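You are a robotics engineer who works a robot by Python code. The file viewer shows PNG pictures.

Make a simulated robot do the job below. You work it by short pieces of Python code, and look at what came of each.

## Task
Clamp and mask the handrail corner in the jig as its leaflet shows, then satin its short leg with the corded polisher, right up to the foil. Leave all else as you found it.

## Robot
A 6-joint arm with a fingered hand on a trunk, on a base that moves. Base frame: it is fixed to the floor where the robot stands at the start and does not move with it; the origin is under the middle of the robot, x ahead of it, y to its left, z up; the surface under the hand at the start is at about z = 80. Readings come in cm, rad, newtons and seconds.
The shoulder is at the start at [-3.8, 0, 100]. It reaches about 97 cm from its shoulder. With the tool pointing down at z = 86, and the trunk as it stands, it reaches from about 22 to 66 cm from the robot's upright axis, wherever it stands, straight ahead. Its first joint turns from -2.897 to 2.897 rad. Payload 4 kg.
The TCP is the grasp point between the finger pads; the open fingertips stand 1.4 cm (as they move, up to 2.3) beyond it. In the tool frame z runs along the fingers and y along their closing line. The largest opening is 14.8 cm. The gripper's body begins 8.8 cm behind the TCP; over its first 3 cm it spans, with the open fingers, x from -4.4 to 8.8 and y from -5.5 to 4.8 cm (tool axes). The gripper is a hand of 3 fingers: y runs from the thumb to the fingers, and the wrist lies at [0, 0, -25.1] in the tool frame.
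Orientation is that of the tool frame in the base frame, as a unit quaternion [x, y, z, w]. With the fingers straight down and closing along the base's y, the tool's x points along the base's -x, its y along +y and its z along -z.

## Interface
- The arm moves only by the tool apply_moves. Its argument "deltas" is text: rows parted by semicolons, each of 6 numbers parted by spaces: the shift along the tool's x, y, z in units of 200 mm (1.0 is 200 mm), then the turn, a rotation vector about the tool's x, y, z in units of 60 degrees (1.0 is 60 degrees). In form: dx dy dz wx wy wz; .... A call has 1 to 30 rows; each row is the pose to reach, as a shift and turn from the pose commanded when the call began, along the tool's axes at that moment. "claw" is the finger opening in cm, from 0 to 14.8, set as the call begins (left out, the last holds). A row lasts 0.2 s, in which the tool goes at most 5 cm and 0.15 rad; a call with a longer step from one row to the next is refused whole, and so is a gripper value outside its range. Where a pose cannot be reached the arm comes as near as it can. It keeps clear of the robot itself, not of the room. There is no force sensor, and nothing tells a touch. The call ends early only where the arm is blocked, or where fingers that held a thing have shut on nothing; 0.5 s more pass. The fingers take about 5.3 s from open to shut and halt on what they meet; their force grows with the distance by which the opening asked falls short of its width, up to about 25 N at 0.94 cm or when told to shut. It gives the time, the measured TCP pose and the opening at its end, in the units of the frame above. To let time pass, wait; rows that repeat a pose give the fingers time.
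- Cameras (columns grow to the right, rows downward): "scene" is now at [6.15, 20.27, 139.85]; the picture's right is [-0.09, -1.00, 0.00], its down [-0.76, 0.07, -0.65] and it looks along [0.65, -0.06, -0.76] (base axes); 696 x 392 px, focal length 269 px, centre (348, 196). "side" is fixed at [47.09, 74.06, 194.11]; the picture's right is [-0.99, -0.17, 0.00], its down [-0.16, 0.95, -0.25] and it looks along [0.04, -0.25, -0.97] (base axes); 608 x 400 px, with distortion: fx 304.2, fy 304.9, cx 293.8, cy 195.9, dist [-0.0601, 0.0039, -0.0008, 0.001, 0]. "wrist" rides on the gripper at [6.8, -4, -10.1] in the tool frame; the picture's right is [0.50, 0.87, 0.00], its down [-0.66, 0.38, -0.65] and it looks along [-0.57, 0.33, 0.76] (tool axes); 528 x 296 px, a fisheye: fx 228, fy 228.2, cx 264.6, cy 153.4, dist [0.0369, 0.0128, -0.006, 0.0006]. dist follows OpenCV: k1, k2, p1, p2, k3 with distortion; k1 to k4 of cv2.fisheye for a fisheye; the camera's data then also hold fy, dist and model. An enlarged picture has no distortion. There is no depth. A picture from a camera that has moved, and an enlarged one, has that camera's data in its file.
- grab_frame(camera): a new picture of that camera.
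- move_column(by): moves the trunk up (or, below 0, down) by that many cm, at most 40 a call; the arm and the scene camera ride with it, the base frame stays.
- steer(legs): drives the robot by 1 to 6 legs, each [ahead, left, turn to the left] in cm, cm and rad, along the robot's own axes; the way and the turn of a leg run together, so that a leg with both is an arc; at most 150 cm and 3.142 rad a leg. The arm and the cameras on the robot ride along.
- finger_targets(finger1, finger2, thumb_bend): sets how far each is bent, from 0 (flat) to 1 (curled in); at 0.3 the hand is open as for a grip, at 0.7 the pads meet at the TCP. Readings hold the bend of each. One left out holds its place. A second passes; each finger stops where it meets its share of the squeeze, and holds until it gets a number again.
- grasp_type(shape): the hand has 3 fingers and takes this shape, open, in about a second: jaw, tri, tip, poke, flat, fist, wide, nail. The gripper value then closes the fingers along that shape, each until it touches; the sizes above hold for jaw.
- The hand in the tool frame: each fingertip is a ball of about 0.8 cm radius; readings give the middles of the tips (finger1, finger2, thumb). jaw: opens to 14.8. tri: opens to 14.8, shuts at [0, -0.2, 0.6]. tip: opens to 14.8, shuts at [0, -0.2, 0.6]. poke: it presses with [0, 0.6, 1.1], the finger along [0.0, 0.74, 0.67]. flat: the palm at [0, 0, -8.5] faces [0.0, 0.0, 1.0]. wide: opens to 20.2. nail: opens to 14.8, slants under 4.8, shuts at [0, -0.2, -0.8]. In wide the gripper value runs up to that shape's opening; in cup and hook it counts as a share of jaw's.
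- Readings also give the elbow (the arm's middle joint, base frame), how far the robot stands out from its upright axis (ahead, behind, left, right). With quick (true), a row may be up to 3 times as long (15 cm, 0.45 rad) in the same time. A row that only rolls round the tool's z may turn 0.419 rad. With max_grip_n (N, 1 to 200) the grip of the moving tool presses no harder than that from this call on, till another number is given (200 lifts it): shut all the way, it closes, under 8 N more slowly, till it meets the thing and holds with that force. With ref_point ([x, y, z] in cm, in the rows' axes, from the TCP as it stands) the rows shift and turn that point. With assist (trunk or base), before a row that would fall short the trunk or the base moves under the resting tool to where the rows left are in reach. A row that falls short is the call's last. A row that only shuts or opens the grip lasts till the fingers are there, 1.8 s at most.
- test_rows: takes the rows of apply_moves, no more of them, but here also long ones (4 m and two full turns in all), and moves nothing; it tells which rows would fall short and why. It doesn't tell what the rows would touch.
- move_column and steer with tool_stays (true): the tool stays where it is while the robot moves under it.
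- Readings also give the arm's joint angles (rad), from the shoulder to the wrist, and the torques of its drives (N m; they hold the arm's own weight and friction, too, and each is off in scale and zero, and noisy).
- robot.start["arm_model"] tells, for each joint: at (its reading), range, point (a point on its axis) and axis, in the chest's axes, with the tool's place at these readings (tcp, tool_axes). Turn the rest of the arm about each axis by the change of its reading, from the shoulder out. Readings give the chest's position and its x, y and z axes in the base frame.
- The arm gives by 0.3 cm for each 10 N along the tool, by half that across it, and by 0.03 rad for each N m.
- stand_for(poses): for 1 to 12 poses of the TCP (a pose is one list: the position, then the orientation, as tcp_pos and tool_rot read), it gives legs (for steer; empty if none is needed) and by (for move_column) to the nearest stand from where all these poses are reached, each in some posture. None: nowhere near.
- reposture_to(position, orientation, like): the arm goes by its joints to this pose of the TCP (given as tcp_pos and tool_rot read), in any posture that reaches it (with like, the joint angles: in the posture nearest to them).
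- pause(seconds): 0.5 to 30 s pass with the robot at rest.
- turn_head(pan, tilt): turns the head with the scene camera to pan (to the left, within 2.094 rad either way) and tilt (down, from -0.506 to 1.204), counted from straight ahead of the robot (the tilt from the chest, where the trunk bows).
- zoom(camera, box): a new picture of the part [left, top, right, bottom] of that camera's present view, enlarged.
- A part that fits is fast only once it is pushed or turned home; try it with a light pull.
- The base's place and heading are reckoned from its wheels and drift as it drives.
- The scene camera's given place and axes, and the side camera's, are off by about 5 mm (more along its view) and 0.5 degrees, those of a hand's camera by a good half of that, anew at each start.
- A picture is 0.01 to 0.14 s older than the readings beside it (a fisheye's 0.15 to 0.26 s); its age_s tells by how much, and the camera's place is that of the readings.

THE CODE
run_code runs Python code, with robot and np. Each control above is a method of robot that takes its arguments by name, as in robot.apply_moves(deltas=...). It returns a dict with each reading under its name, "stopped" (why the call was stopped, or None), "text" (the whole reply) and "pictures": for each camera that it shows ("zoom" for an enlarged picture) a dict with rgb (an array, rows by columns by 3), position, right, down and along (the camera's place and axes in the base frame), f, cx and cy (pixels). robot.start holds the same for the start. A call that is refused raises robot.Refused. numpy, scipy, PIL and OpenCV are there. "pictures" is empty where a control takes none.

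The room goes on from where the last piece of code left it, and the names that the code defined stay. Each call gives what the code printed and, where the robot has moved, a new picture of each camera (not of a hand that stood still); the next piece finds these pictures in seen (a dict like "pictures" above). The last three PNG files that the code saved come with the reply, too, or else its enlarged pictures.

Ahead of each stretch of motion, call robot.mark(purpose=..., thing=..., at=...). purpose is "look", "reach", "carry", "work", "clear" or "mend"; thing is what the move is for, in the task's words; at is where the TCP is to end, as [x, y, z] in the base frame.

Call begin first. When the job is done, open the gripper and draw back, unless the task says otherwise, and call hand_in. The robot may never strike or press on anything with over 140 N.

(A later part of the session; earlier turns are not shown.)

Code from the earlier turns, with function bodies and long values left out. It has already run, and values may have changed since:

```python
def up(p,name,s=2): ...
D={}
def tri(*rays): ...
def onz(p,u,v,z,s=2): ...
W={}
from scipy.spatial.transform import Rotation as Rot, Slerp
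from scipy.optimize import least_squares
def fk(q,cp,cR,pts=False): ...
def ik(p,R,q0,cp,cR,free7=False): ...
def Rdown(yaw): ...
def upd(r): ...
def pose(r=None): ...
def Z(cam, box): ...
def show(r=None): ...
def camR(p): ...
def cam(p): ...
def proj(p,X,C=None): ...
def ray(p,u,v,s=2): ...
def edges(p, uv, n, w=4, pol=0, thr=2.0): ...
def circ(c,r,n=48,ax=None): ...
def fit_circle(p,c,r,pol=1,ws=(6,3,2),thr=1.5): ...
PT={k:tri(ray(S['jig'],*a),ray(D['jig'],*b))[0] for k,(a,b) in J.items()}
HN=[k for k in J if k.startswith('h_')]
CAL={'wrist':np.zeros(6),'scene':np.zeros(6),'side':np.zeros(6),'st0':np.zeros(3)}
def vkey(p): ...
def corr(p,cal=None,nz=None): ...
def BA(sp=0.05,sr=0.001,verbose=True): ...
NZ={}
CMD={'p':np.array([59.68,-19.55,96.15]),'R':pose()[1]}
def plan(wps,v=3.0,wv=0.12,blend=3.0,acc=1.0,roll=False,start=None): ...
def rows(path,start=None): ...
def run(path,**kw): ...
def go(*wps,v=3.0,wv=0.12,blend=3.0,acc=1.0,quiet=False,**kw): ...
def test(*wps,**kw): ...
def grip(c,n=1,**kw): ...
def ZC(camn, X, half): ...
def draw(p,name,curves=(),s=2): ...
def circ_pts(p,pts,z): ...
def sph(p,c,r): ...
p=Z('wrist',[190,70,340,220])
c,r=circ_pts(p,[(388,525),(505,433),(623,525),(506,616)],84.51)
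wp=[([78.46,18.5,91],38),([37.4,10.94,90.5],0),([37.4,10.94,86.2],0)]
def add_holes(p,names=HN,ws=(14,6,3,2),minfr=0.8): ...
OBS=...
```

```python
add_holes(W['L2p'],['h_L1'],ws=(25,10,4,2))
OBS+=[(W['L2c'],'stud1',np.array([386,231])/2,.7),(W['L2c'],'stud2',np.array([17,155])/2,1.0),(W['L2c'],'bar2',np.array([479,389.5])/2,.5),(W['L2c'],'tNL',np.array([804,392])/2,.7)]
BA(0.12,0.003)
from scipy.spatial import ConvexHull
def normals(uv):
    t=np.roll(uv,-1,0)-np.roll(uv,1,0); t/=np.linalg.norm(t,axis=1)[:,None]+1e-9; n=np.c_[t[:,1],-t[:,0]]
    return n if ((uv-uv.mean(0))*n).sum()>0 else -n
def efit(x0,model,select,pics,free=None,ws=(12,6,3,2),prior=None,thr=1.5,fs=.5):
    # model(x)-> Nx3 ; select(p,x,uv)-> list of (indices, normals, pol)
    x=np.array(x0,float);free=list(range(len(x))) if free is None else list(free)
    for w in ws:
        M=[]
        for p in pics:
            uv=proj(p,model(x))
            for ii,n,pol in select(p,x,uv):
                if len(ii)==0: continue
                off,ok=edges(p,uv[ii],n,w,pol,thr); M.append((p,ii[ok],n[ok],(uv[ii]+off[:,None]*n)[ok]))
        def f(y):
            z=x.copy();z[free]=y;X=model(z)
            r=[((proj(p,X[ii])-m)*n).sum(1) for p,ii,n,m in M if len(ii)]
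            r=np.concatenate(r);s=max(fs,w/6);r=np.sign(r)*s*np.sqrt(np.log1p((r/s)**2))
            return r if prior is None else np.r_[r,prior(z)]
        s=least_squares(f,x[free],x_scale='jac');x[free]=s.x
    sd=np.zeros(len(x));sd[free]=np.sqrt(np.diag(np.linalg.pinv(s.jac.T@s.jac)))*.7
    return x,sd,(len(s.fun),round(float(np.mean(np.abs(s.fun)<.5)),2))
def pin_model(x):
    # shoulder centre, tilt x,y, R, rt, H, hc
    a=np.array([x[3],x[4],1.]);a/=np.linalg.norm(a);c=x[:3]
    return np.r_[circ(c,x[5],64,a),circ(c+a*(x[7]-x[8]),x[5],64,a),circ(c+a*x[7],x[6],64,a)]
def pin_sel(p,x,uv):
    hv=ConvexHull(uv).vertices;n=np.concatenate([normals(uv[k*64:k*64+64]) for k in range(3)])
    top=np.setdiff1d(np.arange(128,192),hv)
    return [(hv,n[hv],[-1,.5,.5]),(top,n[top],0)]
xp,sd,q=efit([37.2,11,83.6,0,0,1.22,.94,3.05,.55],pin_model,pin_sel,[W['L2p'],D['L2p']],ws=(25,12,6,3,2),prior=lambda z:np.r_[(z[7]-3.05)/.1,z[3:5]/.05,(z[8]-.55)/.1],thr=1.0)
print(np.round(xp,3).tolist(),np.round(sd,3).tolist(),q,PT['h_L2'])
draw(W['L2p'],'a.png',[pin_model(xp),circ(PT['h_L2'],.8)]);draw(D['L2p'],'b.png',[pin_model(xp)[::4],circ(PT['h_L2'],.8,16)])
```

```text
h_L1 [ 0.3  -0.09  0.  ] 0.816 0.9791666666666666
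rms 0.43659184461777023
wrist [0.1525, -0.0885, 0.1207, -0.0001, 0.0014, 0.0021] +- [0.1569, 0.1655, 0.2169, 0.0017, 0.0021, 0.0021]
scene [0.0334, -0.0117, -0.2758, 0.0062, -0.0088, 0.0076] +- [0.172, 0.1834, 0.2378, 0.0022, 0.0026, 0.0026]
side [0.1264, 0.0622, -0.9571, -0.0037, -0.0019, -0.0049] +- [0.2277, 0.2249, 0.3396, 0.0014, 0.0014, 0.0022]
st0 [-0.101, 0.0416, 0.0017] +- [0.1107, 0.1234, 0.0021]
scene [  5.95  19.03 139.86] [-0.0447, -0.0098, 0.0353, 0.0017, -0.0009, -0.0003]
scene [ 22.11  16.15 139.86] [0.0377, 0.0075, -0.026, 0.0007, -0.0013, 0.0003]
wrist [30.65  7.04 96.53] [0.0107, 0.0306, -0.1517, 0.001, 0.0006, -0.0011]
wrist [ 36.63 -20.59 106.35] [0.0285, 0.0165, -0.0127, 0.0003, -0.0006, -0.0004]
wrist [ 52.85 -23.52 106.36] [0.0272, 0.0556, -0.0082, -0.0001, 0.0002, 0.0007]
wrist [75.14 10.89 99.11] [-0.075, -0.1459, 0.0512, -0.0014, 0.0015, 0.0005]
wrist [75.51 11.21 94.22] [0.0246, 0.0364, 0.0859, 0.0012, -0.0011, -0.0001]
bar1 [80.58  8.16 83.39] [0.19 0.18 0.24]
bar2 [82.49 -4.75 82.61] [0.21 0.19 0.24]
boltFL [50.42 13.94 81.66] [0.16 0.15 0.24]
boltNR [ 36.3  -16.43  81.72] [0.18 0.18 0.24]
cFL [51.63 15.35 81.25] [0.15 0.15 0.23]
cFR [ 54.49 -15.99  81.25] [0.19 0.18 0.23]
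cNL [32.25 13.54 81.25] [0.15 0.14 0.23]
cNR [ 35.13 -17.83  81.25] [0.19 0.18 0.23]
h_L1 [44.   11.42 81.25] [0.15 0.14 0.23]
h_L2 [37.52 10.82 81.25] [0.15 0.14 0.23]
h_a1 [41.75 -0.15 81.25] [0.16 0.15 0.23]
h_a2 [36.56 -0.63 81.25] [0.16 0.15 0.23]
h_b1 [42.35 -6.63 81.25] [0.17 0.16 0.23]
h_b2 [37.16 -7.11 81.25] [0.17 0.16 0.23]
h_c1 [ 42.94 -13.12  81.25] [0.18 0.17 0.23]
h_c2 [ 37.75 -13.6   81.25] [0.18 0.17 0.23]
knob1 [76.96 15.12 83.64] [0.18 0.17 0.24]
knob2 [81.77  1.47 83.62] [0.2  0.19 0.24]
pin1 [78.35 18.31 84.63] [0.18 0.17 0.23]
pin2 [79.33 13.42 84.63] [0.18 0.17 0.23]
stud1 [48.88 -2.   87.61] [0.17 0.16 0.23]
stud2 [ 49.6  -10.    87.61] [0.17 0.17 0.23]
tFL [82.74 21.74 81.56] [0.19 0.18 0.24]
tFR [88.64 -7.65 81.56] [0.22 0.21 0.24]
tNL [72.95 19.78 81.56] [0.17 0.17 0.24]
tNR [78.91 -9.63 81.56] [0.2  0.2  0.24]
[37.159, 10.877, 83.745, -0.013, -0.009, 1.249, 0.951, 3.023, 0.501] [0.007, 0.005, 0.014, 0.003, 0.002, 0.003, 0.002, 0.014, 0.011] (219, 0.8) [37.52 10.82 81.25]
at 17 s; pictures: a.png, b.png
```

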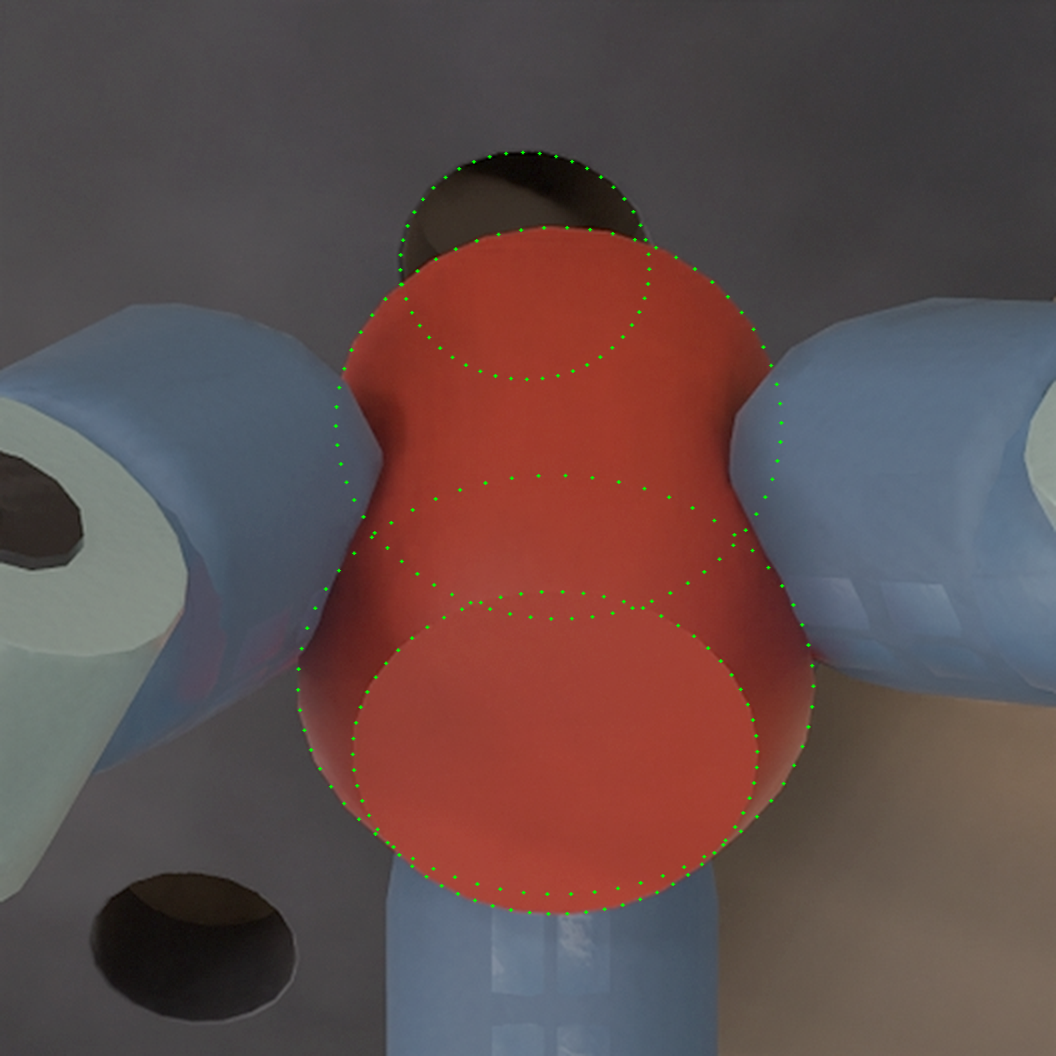

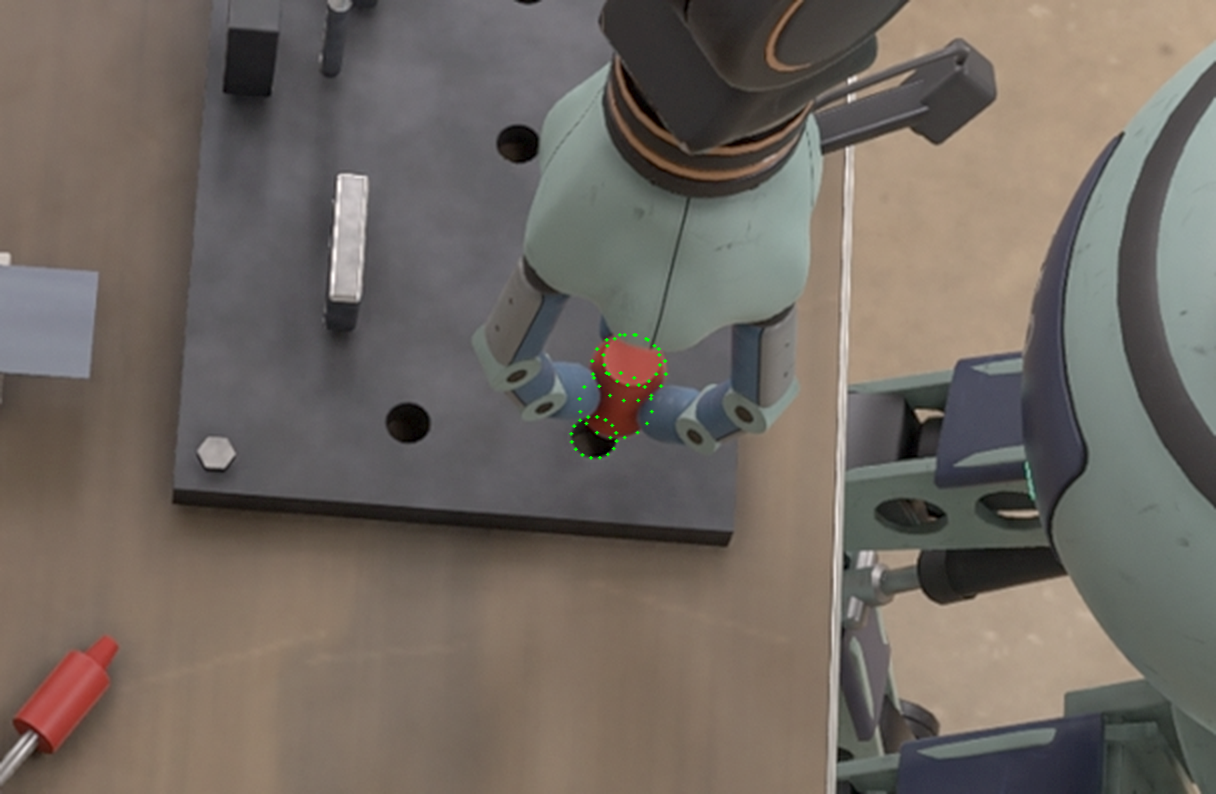

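```python
def seg(a,b,n=20,m=0.03): return np.array(a)+np.linspace(m,1-m,n)[:,None]*(np.array(b)-np.array(a))
def lnorm(uv):
    t=uv[-1]-uv[0];t/=np.linalg.norm(t)+1e-9;return np.tile([t[1],-t[0]],(len(uv),1))
def jig_feats(skip=()):
    Fe=[('c',circ(PT[n],.8,32),1) for n in HN if n not in skip]
    cs=['cFL','cNL','cNR','cFR']
    Fe+=[('l',seg(PT[cs[i]],PT[cs[(i+1)%4]],40),0) for i in range(4)]
    return Fe
BOXES=[[30,0,200,130],[170,0,360,190],[330,0,500,130],[150,110,380,296]]
def locate(Fe=None,boxes=BOXES,ws=(10,6,3,2),dbg=False):
    Fe=Fe or jig_feats(); pics=[Z('wrist',b) for b in boxes]; nz=np.zeros(6)
    for w in ws:
        M=[]
        for p in pics:
            p['C']=corr(p,CAL,nz)
            for kind,X,pol in Fe:
                X=X[((X-p['C'][0])@p['C'][1])[:,2]>2] if kind=='l' else X
                if len(X)<3 or (((X-p['C'][0])@p['C'][1])[:,2]<2).any(): continue
                uv=proj(p,X);n=normals(uv) if kind=='c' else lnorm(uv)
                off,ok=edges(p,uv,n,w,pol,1.5)
                if ok.sum()>3: M.append((p,X[ok],n[ok],(uv+off[:,None]*n)[ok],1 if kind=='c' else .5))
        def f(z):
            Cs={id(p):corr(p,CAL,z) for p in pics};s=max(.5,w/4);r=[]
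            for p,X,n,m,wt in M:
                e=((proj(p,X,Cs[id(p)])-m)*n).sum(1);r.append(wt*np.sign(e)*s*np.sqrt(np.log1p((e/s)**2)))
            return np.r_[np.concatenate(r),z/([.15]*3+[.003]*3)]
        s=least_squares(f,nz,x_scale='jac');nz=s.x
    NZ[vkey(pics[0])]=nz
    for p in pics: p['C']=corr(p,CAL,nz)
    print('locate',np.round(nz,4).tolist(),len(s.fun),round(float(np.mean(np.abs(s.fun)<.4)),2),np.round(np.sqrt(np.diag(np.linalg.inv(s.jac.T@s.jac)))[:3],3).tolist())
    if dbg:
        for p,nm in zip(pics,'abc'): draw(p,nm+'.png',[X[((X-p['C'][0])@p['C'][1])[:,2]>2] for _,X,_ in Fe])
    return pics
def ZW(box): p=Z('wrist',box);p['C']=corr(p,CAL,NZ.get(vkey(p)));return p
def meas_pin(guess,side=True):
    pw=ZW([215,80,305,170]);pd=ZC('side',guess,50)
    x,sd,q=efit([*guess,0,0,1.25,.95,3.0,.5],pin_model,pin_sel,[pw,pd] if side else [pw],free=range(5),ws=(25,12,6,3,2),prior=lambda z:z[3:5]/.05,thr=1.0)
    print('pin',np.round(x[:5],3).tolist(),q);return x,pw,pd
c=CMD['p']+[.35,-.07,0]
go((c-[0,0,1.1],None),v=1,acc=.5)
locate(jig_feats(['h_L2']));x,pw,pd=meas_pin(PT['h_L2']+[0,0,1.4]);print(x[:3]-PT['h_L2'])
draw(pw,'a.png',[pin_model(x)])
```

```text
t 18.0 tcp [37.82 10.79 85.12] yaw 0.00 zax [-0.004, -0.004, -1.0] w 2.09 stopped None
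  q [-0.539, -0.089, 0.0, 2.478, -0.182, 0.593, -0.887] tau [-0.82, -8.07, -0.35, -5.07, -0.03, -0.05, 0.15] 
  bend [0.64, 0.66, 0.64] tips [[1.61, 1.02, 0.62], [-1.3, 0.84, 0.47], [0.02, -1.86, 0.64]] chest [9.52, -2.9, 100.6]
  meas-cmd [ 0.07 -0.08  0.02] [-0.004, 0.004, 0.0]
locate [0.0829, 0.0288, 0.0335, 0.0012, -0.0007, 0.0011] 314 0.99 [0.022, 0.018, 0.018]
pin [37.556, 10.804, 82.751, -0.008, -0.008] (218, 0.82)
[ 0.04 -0.02  1.5 ]
at 18 s; pictures: scene, wrist, side, a.png
```

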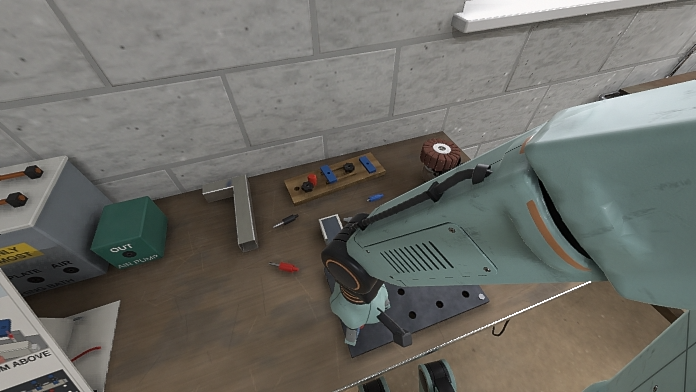

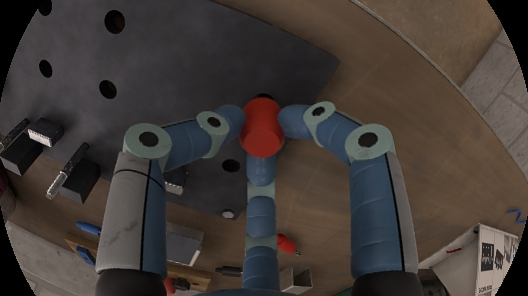

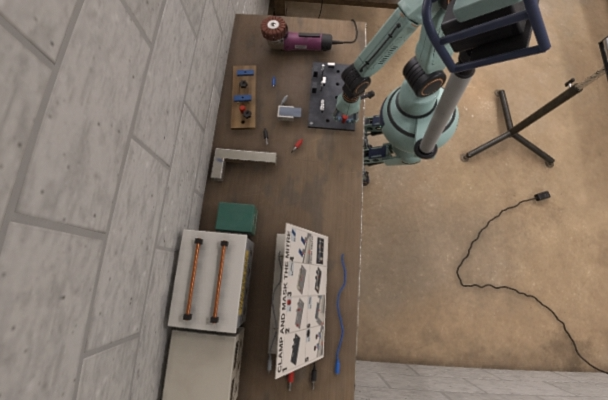

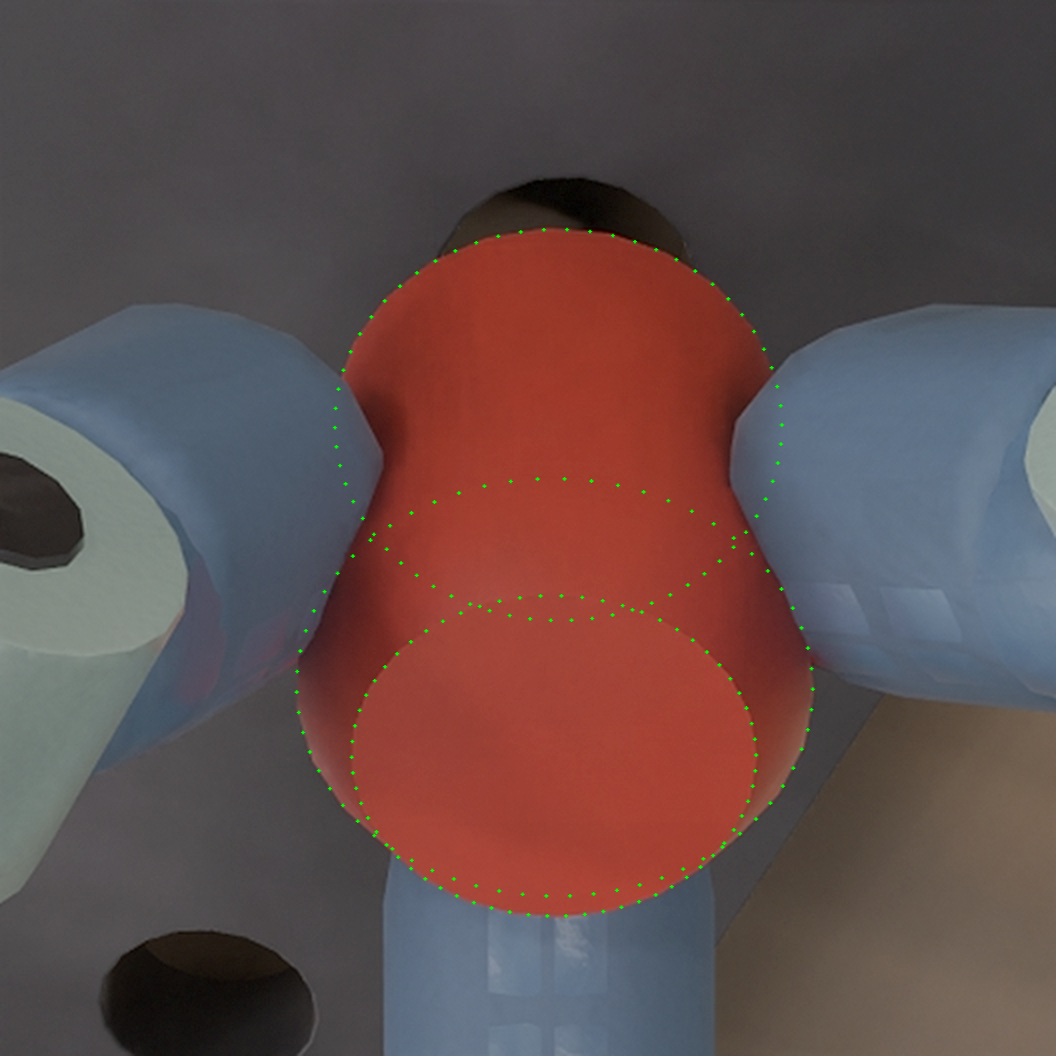

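```python
c=CMD['p']+[-.04,.01,-1.9]
robot.mark(purpose="work", thing="red pin", at=c.tolist())
go((c,None),v=.5,acc=.3)
locate(jig_feats(['h_L2']));x,pw,pd=meas_pin(PT['h_L2']+[0,0,.1]);print(x[:3]-PT['h_L2'])
draw(pw,'a.png',[pin_model(x)]);draw(pd,'b.png')
```

```text
t 19.7 tcp [37.88 10.8  83.53] yaw -0.11 zax [-0.004, -0.002, -1.0] w 2.16 stopped None
  q [-0.534, -0.045, 0.0, 2.494, -0.197, 0.536, -0.871] tau [-0.13, -6.13, -0.46, -3.54, -0.02, -0.15, 0.16] 
  bend [0.65, 0.66, 0.64] tips [[1.57, 1.05, 0.5], [-1.3, 0.84, 0.47], [0.02, -1.77, 0.46]] chest [9.49, -2.92, 100.6]
  meas-cmd [ 0.17 -0.08  0.33] [-0.002, 0.004, -0.002]
locate [-0.0024, 0.039, -0.0408, 0.0025, 0.0002, -0.0008] 291 0.99 [0.019, 0.02, 0.017]
pin [37.472, 10.809, 81.257, 0.002, 0.001] (205, 0.87)
[-0.05 -0.01  0.  ]
at 20 s; pictures: scene, wrist, side, a.png, b.png
```

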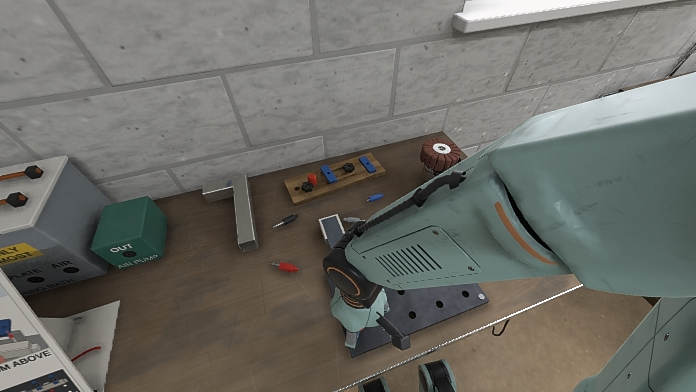

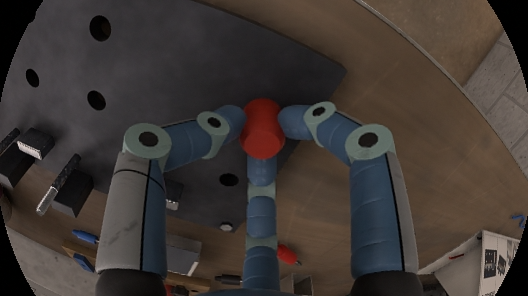

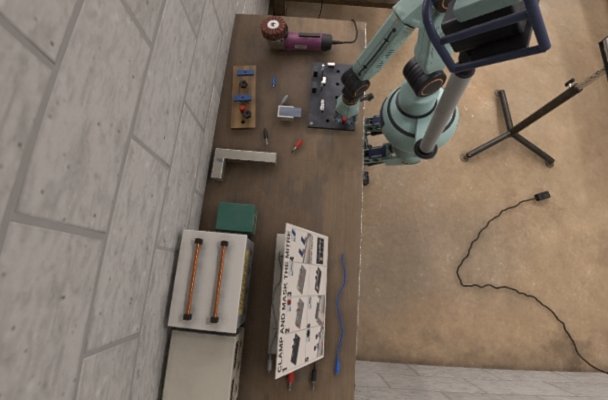

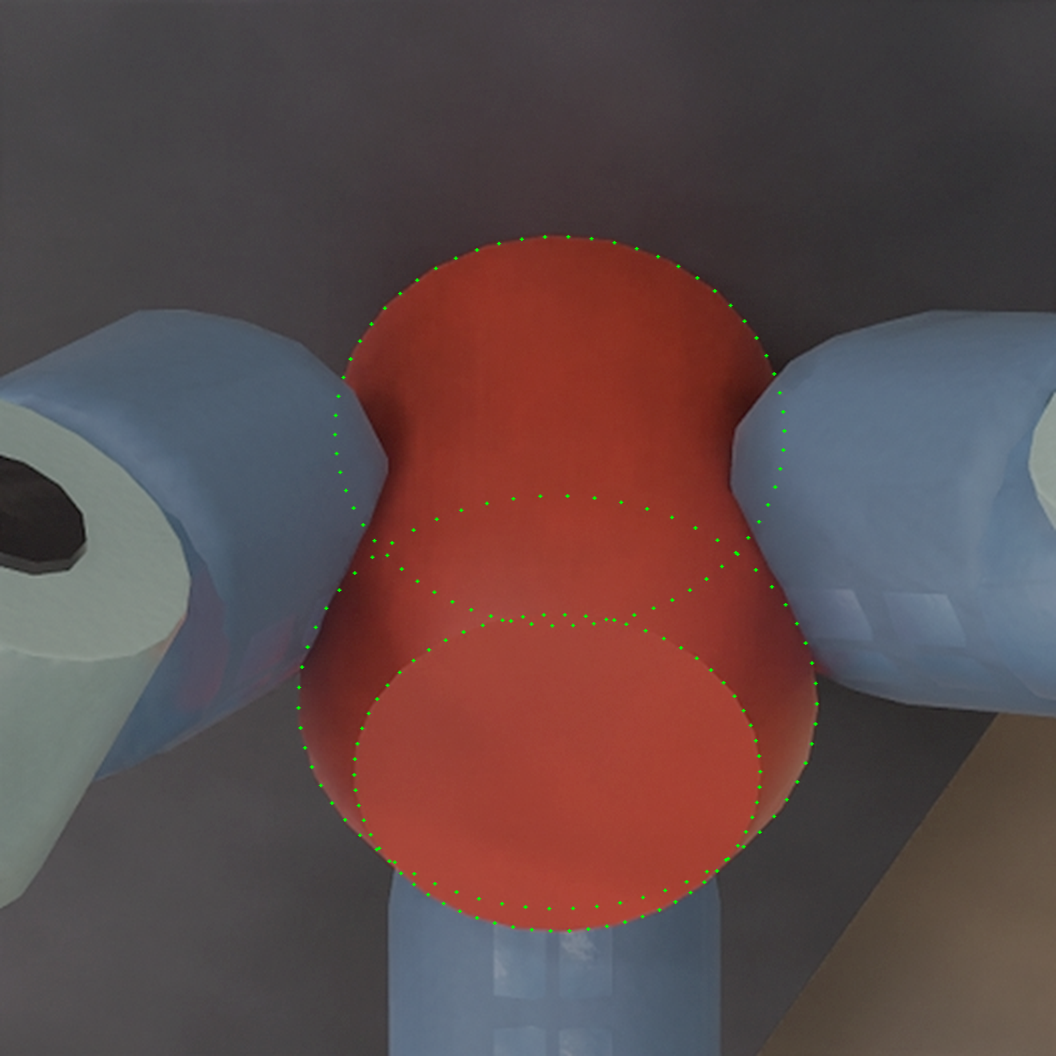

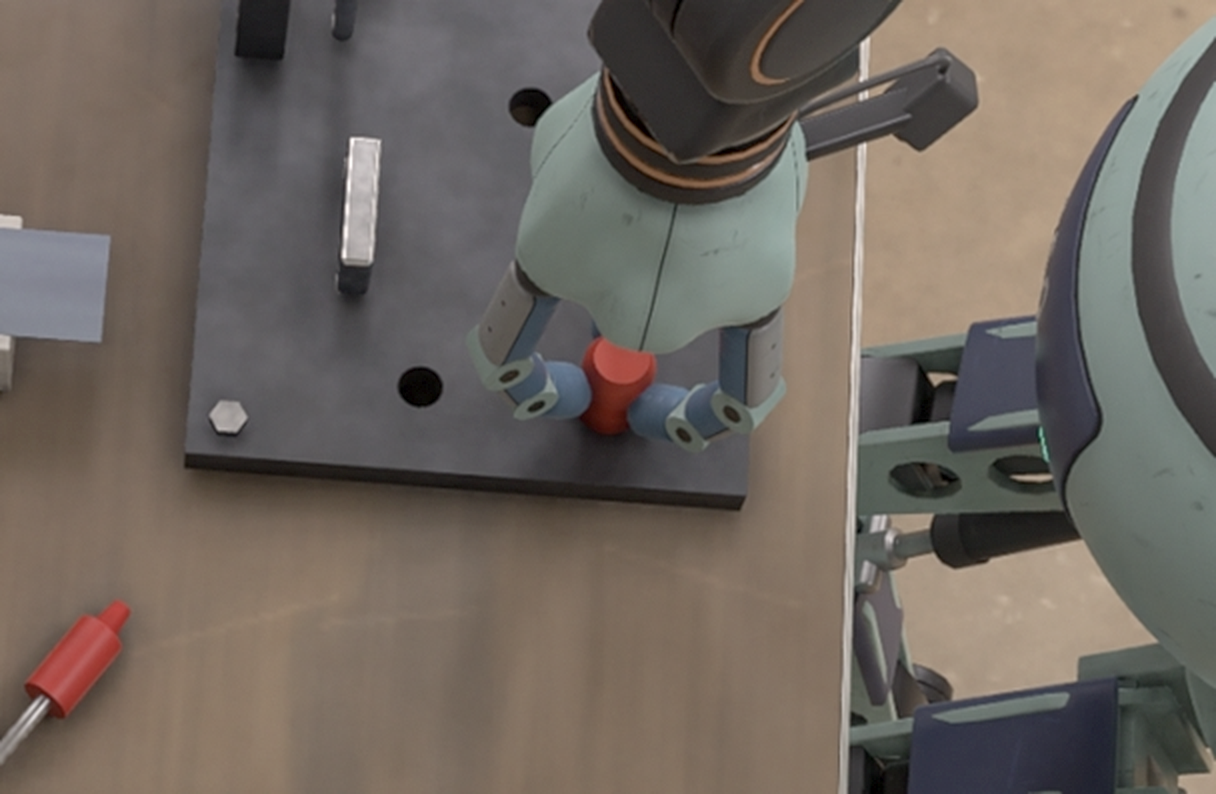

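```python
c=CMD['p']+[0,0,.6]
robot.mark(purpose="work", thing="red pin", at=c.tolist())
go((c,None),v=.5,acc=.3)
locate(jig_feats(['h_L2']));x,pw,pd=meas_pin(PT['h_L2']+[0,0,.1]);print(x[:3]-PT['h_L2'])
```

```text
t 20.8 tcp [37.69 10.88 83.92] yaw 0.00 zax [-0.004, -0.004, -1.0] w 2.12 stopped None
  q [-0.536, -0.054, 0.0, 2.492, -0.195, 0.546, -0.874] tau [-0.51, -9.06, -0.53, -5.2, 0.07, 0.04, 0.11] 
  bend [0.65, 0.66, 0.64] tips [[1.57, 1.05, 0.5], [-1.3, 0.84, 0.47], [0.02, -1.77, 0.46]] chest [9.52, -2.91, 100.6]
  meas-cmd [-0.02  0.    0.12] [-0.004, 0.004, 0.0]
locate [0.0328, 0.0332, -0.1472, 0.0006, -0.0011, 0.0001] 293 0.99 [0.02, 0.02, 0.018]
pin [37.468, 10.792, 81.345, 0.009, 0.003] (212, 0.81)
[-0.05 -0.03  0.09]
at 21 s; pictures: scene, wrist, side, 096_zoom.png, 097_zoom.png, 099_zoom.png
```

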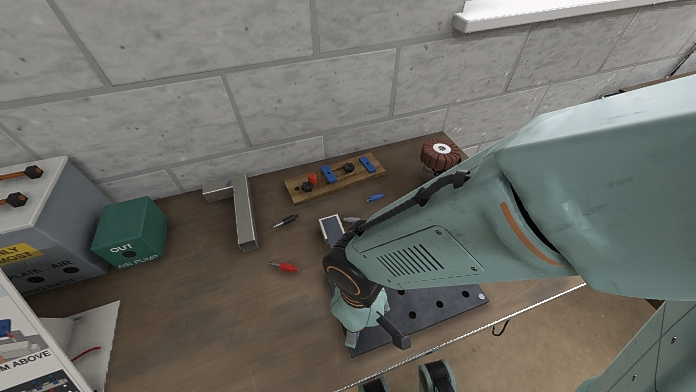

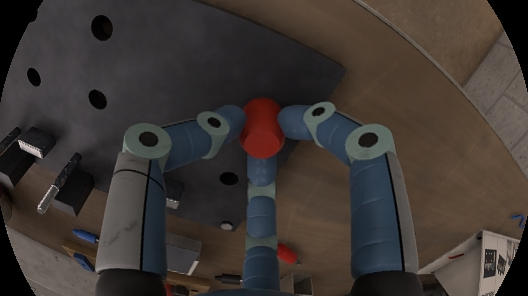

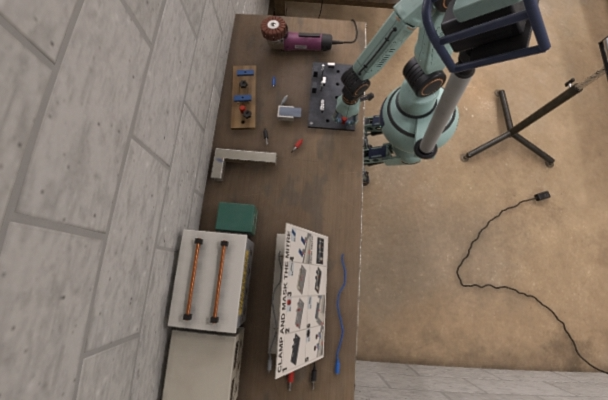

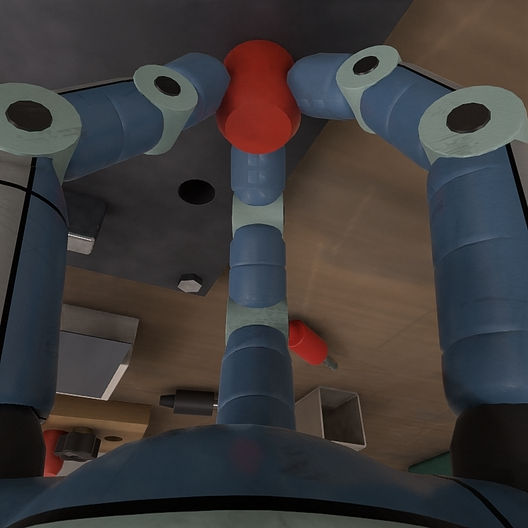

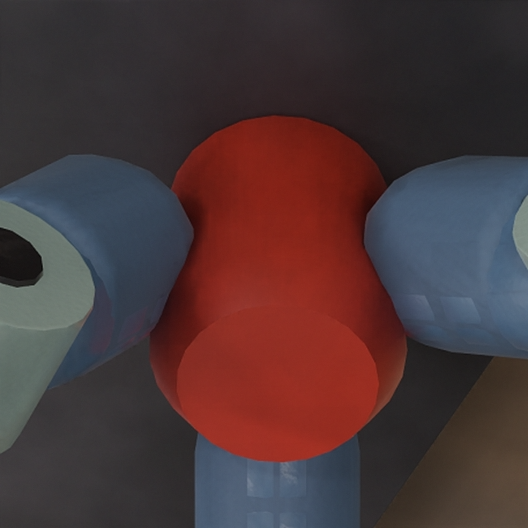

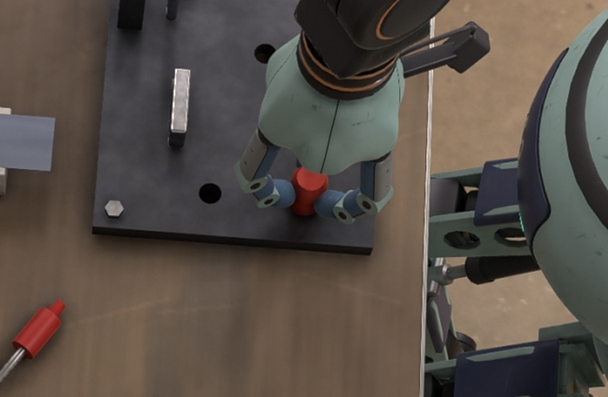

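```python
c0=CMD['p'].copy()
robot.mark(purpose="work", thing="red pin", at=(c0+[0,0,-1.0]).tolist())
go((c0+[0,0,-1.0],None),v=.5,acc=.3,max_grip_n=25)
locate(jig_feats(['h_L2']));x,pw,pd=meas_pin(PT['h_L2']+[0,0,.1]);print(x[:3]-PT['h_L2'])
go((c0+[0,0,.15],None),v=.5,acc=.3)
locate(jig_feats(['h_L2']));x,pw,pd=meas_pin(PT['h_L2']+[0,0,.1]);print(x[:3]-PT['h_L2'])
draw(pw,'a.png',[pin_model(x)],s=1)
```

```text
t 21.8 tcp [37.78 10.74 83.52] yaw 0.11 zax [-0.0, 0.002, -1.0] w 2.22 stopped None
  q [-0.534, -0.044, 0.0, 2.496, -0.201, 0.529, -0.871] tau [0.99, -3.09, -0.38, -1.8, 0.01, -0.47, 0.19] 
  bend [0.65, 0.67, 0.64] tips [[1.57, 1.05, 0.5], [-1.17, 0.84, 0.56], [-0.05, -1.65, 0.5]] chest [9.38, -3.01, 100.52]
  meas-cmd [ 0.07 -0.14  0.72] [0.002, 0.0, 0.002]
locate [0.0596, -0.0646, 0.0473, 0.001, 0.0008, 0.0025] 286 0.98 [0.019, 0.019, 0.017]
pin [37.485, 10.822, 81.249, 0.001, 0.001] (204, 0.85)
[-0.03  0.   -0.  ]
t 23.1 tcp [37.81 10.94 83.92] yaw 0.11 zax [0.0, 0.0, -1.0] w 2.28 stopped None
  q [-0.536, -0.058, 0.0, 2.494, -0.195, 0.546, -0.874] tau [-0.69, -9.39, -0.6, -4.77, 0.11, 0.09, 0.08] 
  bend [0.65, 0.67, 0.64] tips [[1.55, 0.98, 0.42], [-1.37, 0.83, 0.4], [-0.05, -1.65, 0.5]] chest [9.39, -2.89, 100.64]
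  meas-cmd [ 0.1   0.06 -0.03] [0.0, 0.0, 0.002]
locate [0.1052, -0.0123, -0.0564, 0.0012, -0.0013, 0.0016] 289 0.99 [0.02, 0.02, 0.018]
pin [37.486, 10.831, 81.58, -0.008, -0.009] (211, 0.83)
[-0.03  0.01  0.33]
at 23 s; pictures: scene, wrist, side, a.png
```

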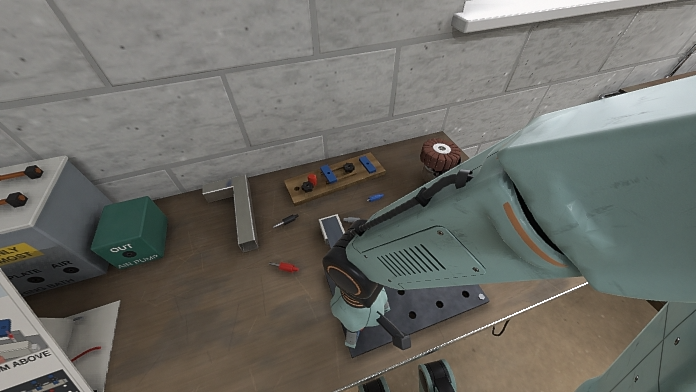

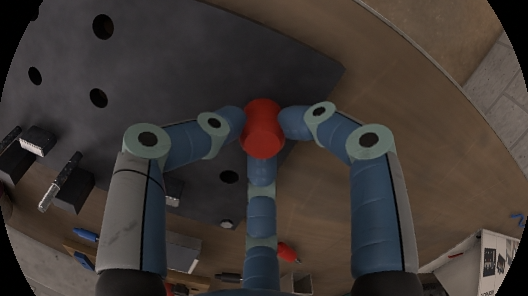

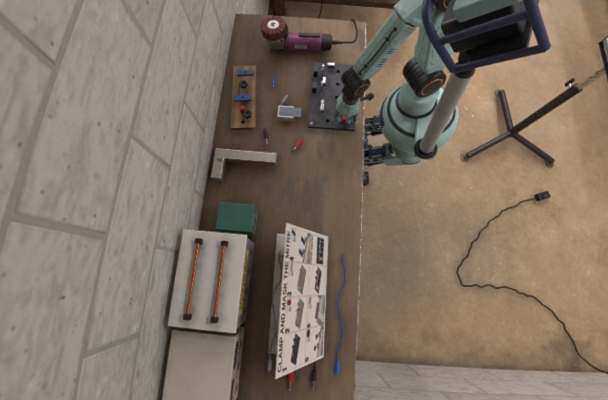

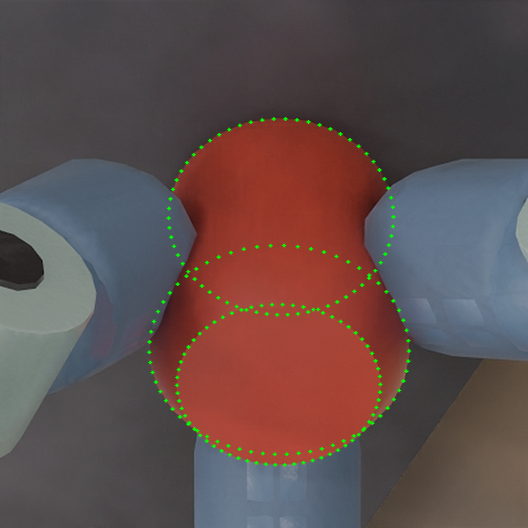

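```python
robot.mark(purpose="work", thing="red pin", at=(c0+[0,0,-.4]).tolist())
go((c0+[0,0,-.4],None),v=.5,acc=.3,quiet=True)
robot.mark(purpose="clear", thing="red pin", at=[c0[0],c0[1],90])
grip(3.4)
robot.mark(purpose="reach", thing="second red pin", at=[79.38,13.47,84.35])
go(([c0[0],c0[1],90],0),([79.38,13.47,90],54),([79.38,13.47,87],54),v=3.5,blend=3)
def tray_feats():
    cs=['tFL','tNL','tNR','tFR'];return [('l',seg(PT[cs[i]],PT[cs[(i+1)%4]],40),0) for i in range(4)]
pw=ZW([200,50,330,180]);W['pin2A']=pw
x,sd,q=efit([*(PT['pin2']-[0,0,3.03]),0,0,1.25,.95,3.0,.5],pin_model,pin_sel,[pw],free=range(3),ws=(25,12,6,3,2),thr=1.0);print(x,q,PT['pin2'])
draw(pw,'a.png',[pin_model(x)])
pd=ZC('side',PT['h_L2'],50);ps=ZC('scene',PT['h_L2'],58)
x,sd,q=efit([*PT['h_L2'],0,0,1.25,.95,3.0,.5],pin_model,pin_sel,[pd,ps],free=range(5),thr=1.0);print(x,q,PT['h_L2'])
draw(ps,'b.png',[pin_model(x)[::2]])
```

```text
t 25.0 tcp [37.77 10.81 83.23] yaw 0.11 zax [0.0, 0.0, -1.0] w 3.4 stopped None
  q [-0.532, -0.042, 0.0, 2.499, -0.201, 0.525, -0.871] tau [-0.39, -9.23, -0.53, -4.91, 0.03, 0.01, 0.09] 
  bend [0.61, 0.62, 0.61] tips [[2.03, 1.22, 0.6], [-1.97, 1.2, 0.51], [-0.02, -2.35, 0.45]] chest [9.39, -2.9, 100.64]
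t 29.2 tcp [79.48 13.49 87.09] yaw 54.10 zax [0.0027, -0.0009, -1.0] w 3.25 stopped None
  q [-0.253, 0.855, 0.0, 0.731, -0.054, 1.361, -2.255] tau [-1.25, -27.15, -0.47, -7.0, 0.02, -0.1, 0.14] 
  bend [0.61, 0.61, 0.61] tips [[2.23, 1.3, 0.6], [-2.11, 1.31, 0.7], [-0.01, -2.52, 0.64]] chest [9.39, -2.9, 100.64]
  meas-cmd [0.1  0.02 0.09] [-0.0009, -0.0027, 0.0018]
[79.47 13.24 81.59  0.    0.    1.25  0.95  3.    0.5 ] (117, 0.92) [79.33 13.42 84.63]
[37.42 10.76 81.12  0.    0.    1.25  0.95  3.    0.5 ] (260, 0.89) [37.52 10.82 81.25]
at 29 s; pictures: scene, wrist, side, a.png, b.png
```

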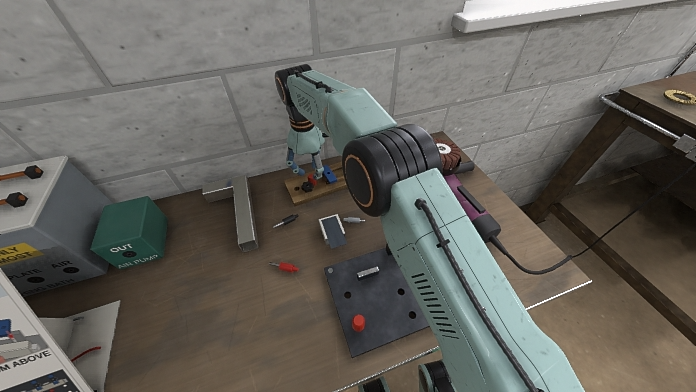

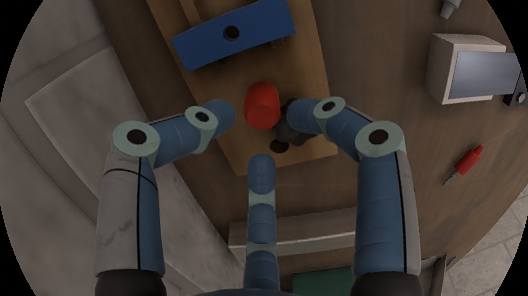

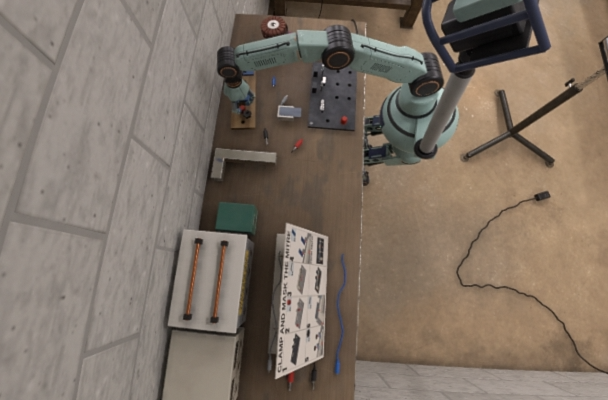

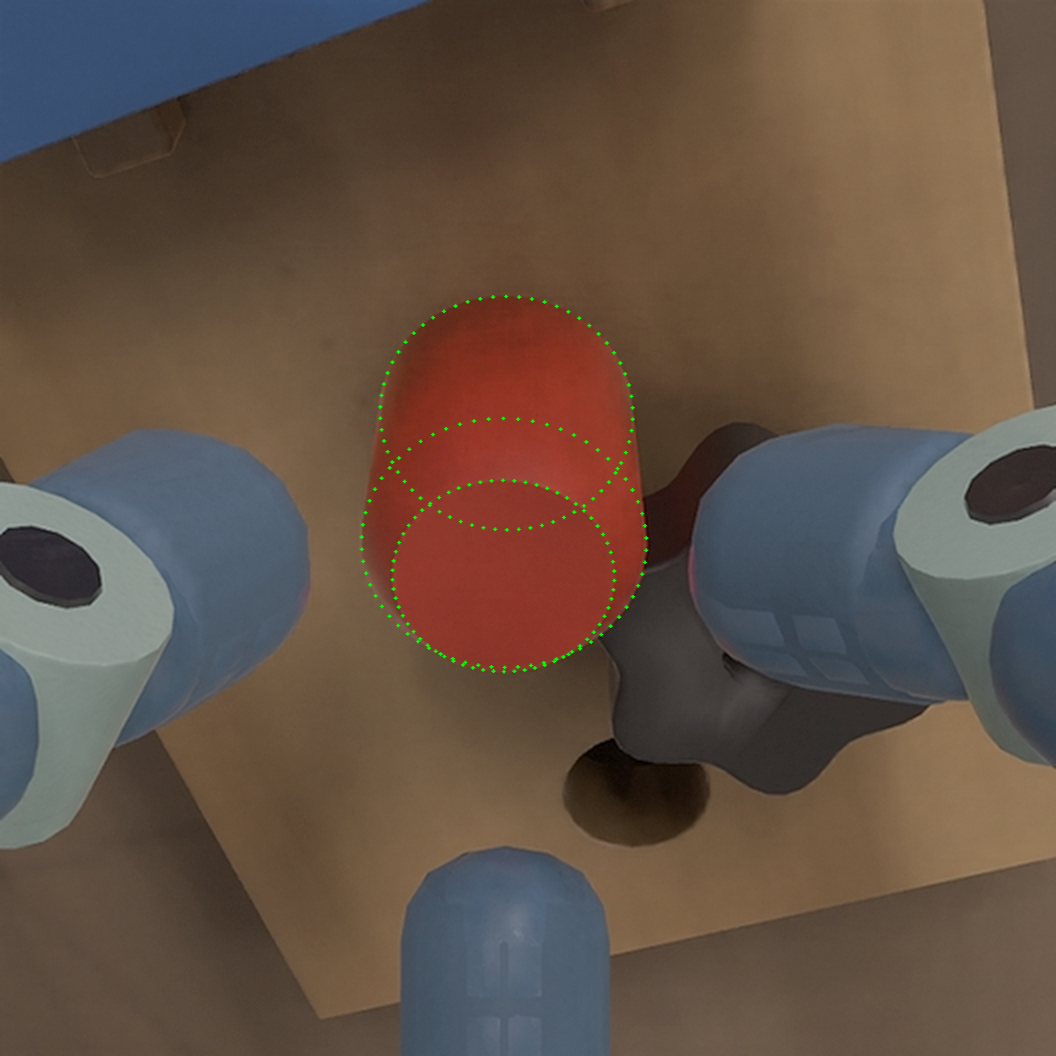

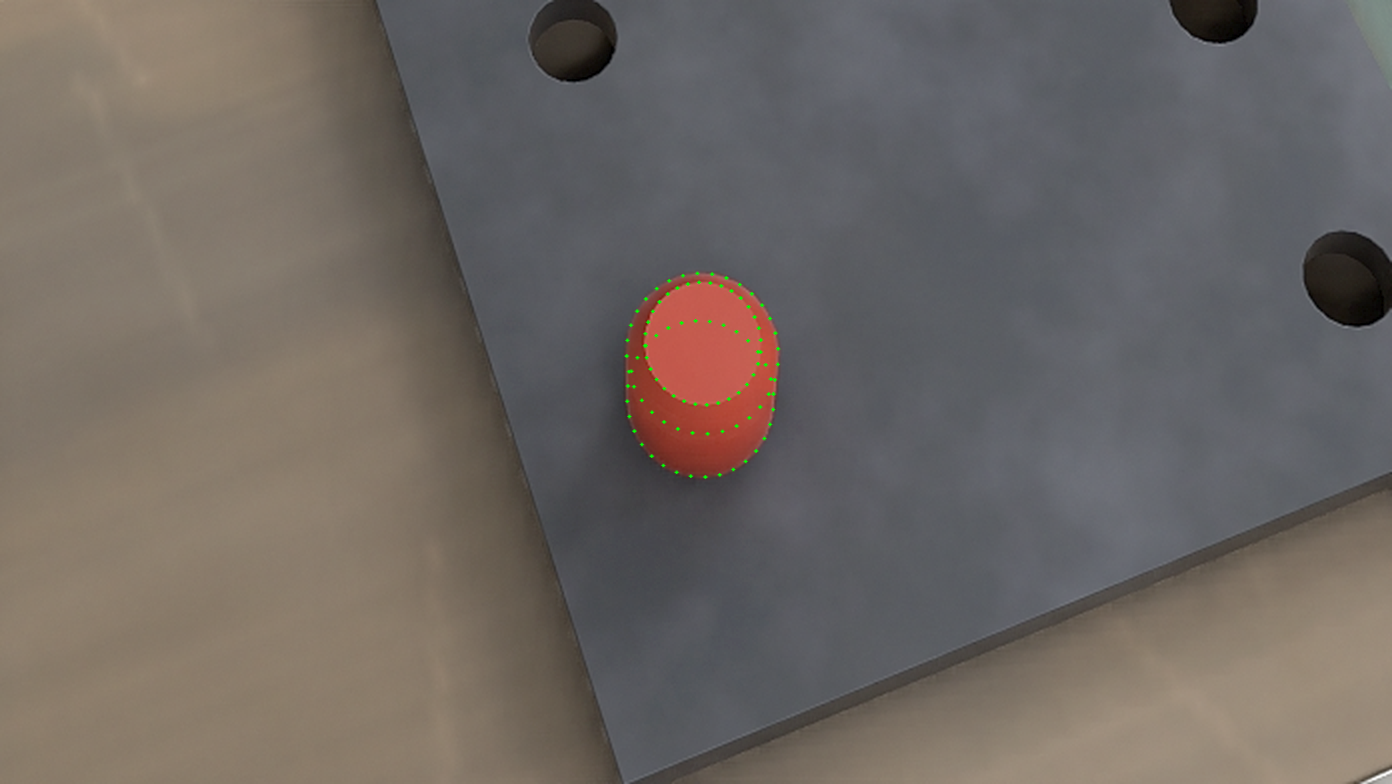

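```python
uniq={vkey(p):p for p in W.values()}
tt=[];RR=[]
for p in uniq.values():
    o,Rc=corr(dict(p,stand=1));t,R=p['tcp'];tt.append(R.T@(o-t));RR.append(R.T@Rc)
HE={'t':np.mean(tt,0),'R':Rot.from_matrix(RR).mean().as_matrix()};print(np.array(tt),HE)
def hand(p):
    o,Rc=cam(p);R=Rc@HE['R'].T;return o-R@HE['t'],R
t,R=hand(W['L2p']);a=np.array([xp[3],xp[4],1]);print('pin1 in hand',R.T@(xp[:3]+a*1.9-t),t)
# fingertips put that pin's axis at (0.19,-0.07): tie the hand frame to it
d=R.T@(xp[:3]+a*1.9-t);HE['t'][:2]-=0.7*(d[:2]-[.19,-.07]);print(HE['t'])
t,R=hand(W['pin2A']);print(t,np.array([79.47,13.24,81.59])-t)
W['foilA']=ZW([415,15,528,125]);draw(W['foilA'],'a.png')
W['bar1A']=ZW([160,0,310,120]);draw(W['bar1A'],'b.png')
```

```text
[[  7.06  -3.79 -10.11]
 [  6.98  -3.79 -10.13]
 [  6.92  -3.62 -10.06]
 [  6.9   -3.77 -10.11]
 [  7.08  -3.89 -10.21]
 [  6.99  -3.85  -9.99]] {'t': array([  6.99,  -3.79, -10.1 ]), 'R': array([[ 0.5 , -0.66, -0.57],
       [ 0.87,  0.38,  0.33],
       [-0.  , -0.65,  0.76]])}
pin1 in hand [ 0.4  -0.12  0.45] [37.54 10.98 86.09]
[  6.84  -3.75 -10.1 ]
[79.47 13.28 86.95] [-0.   -0.04 -5.36]
at 29 s; pictures: a.png, b.png
```

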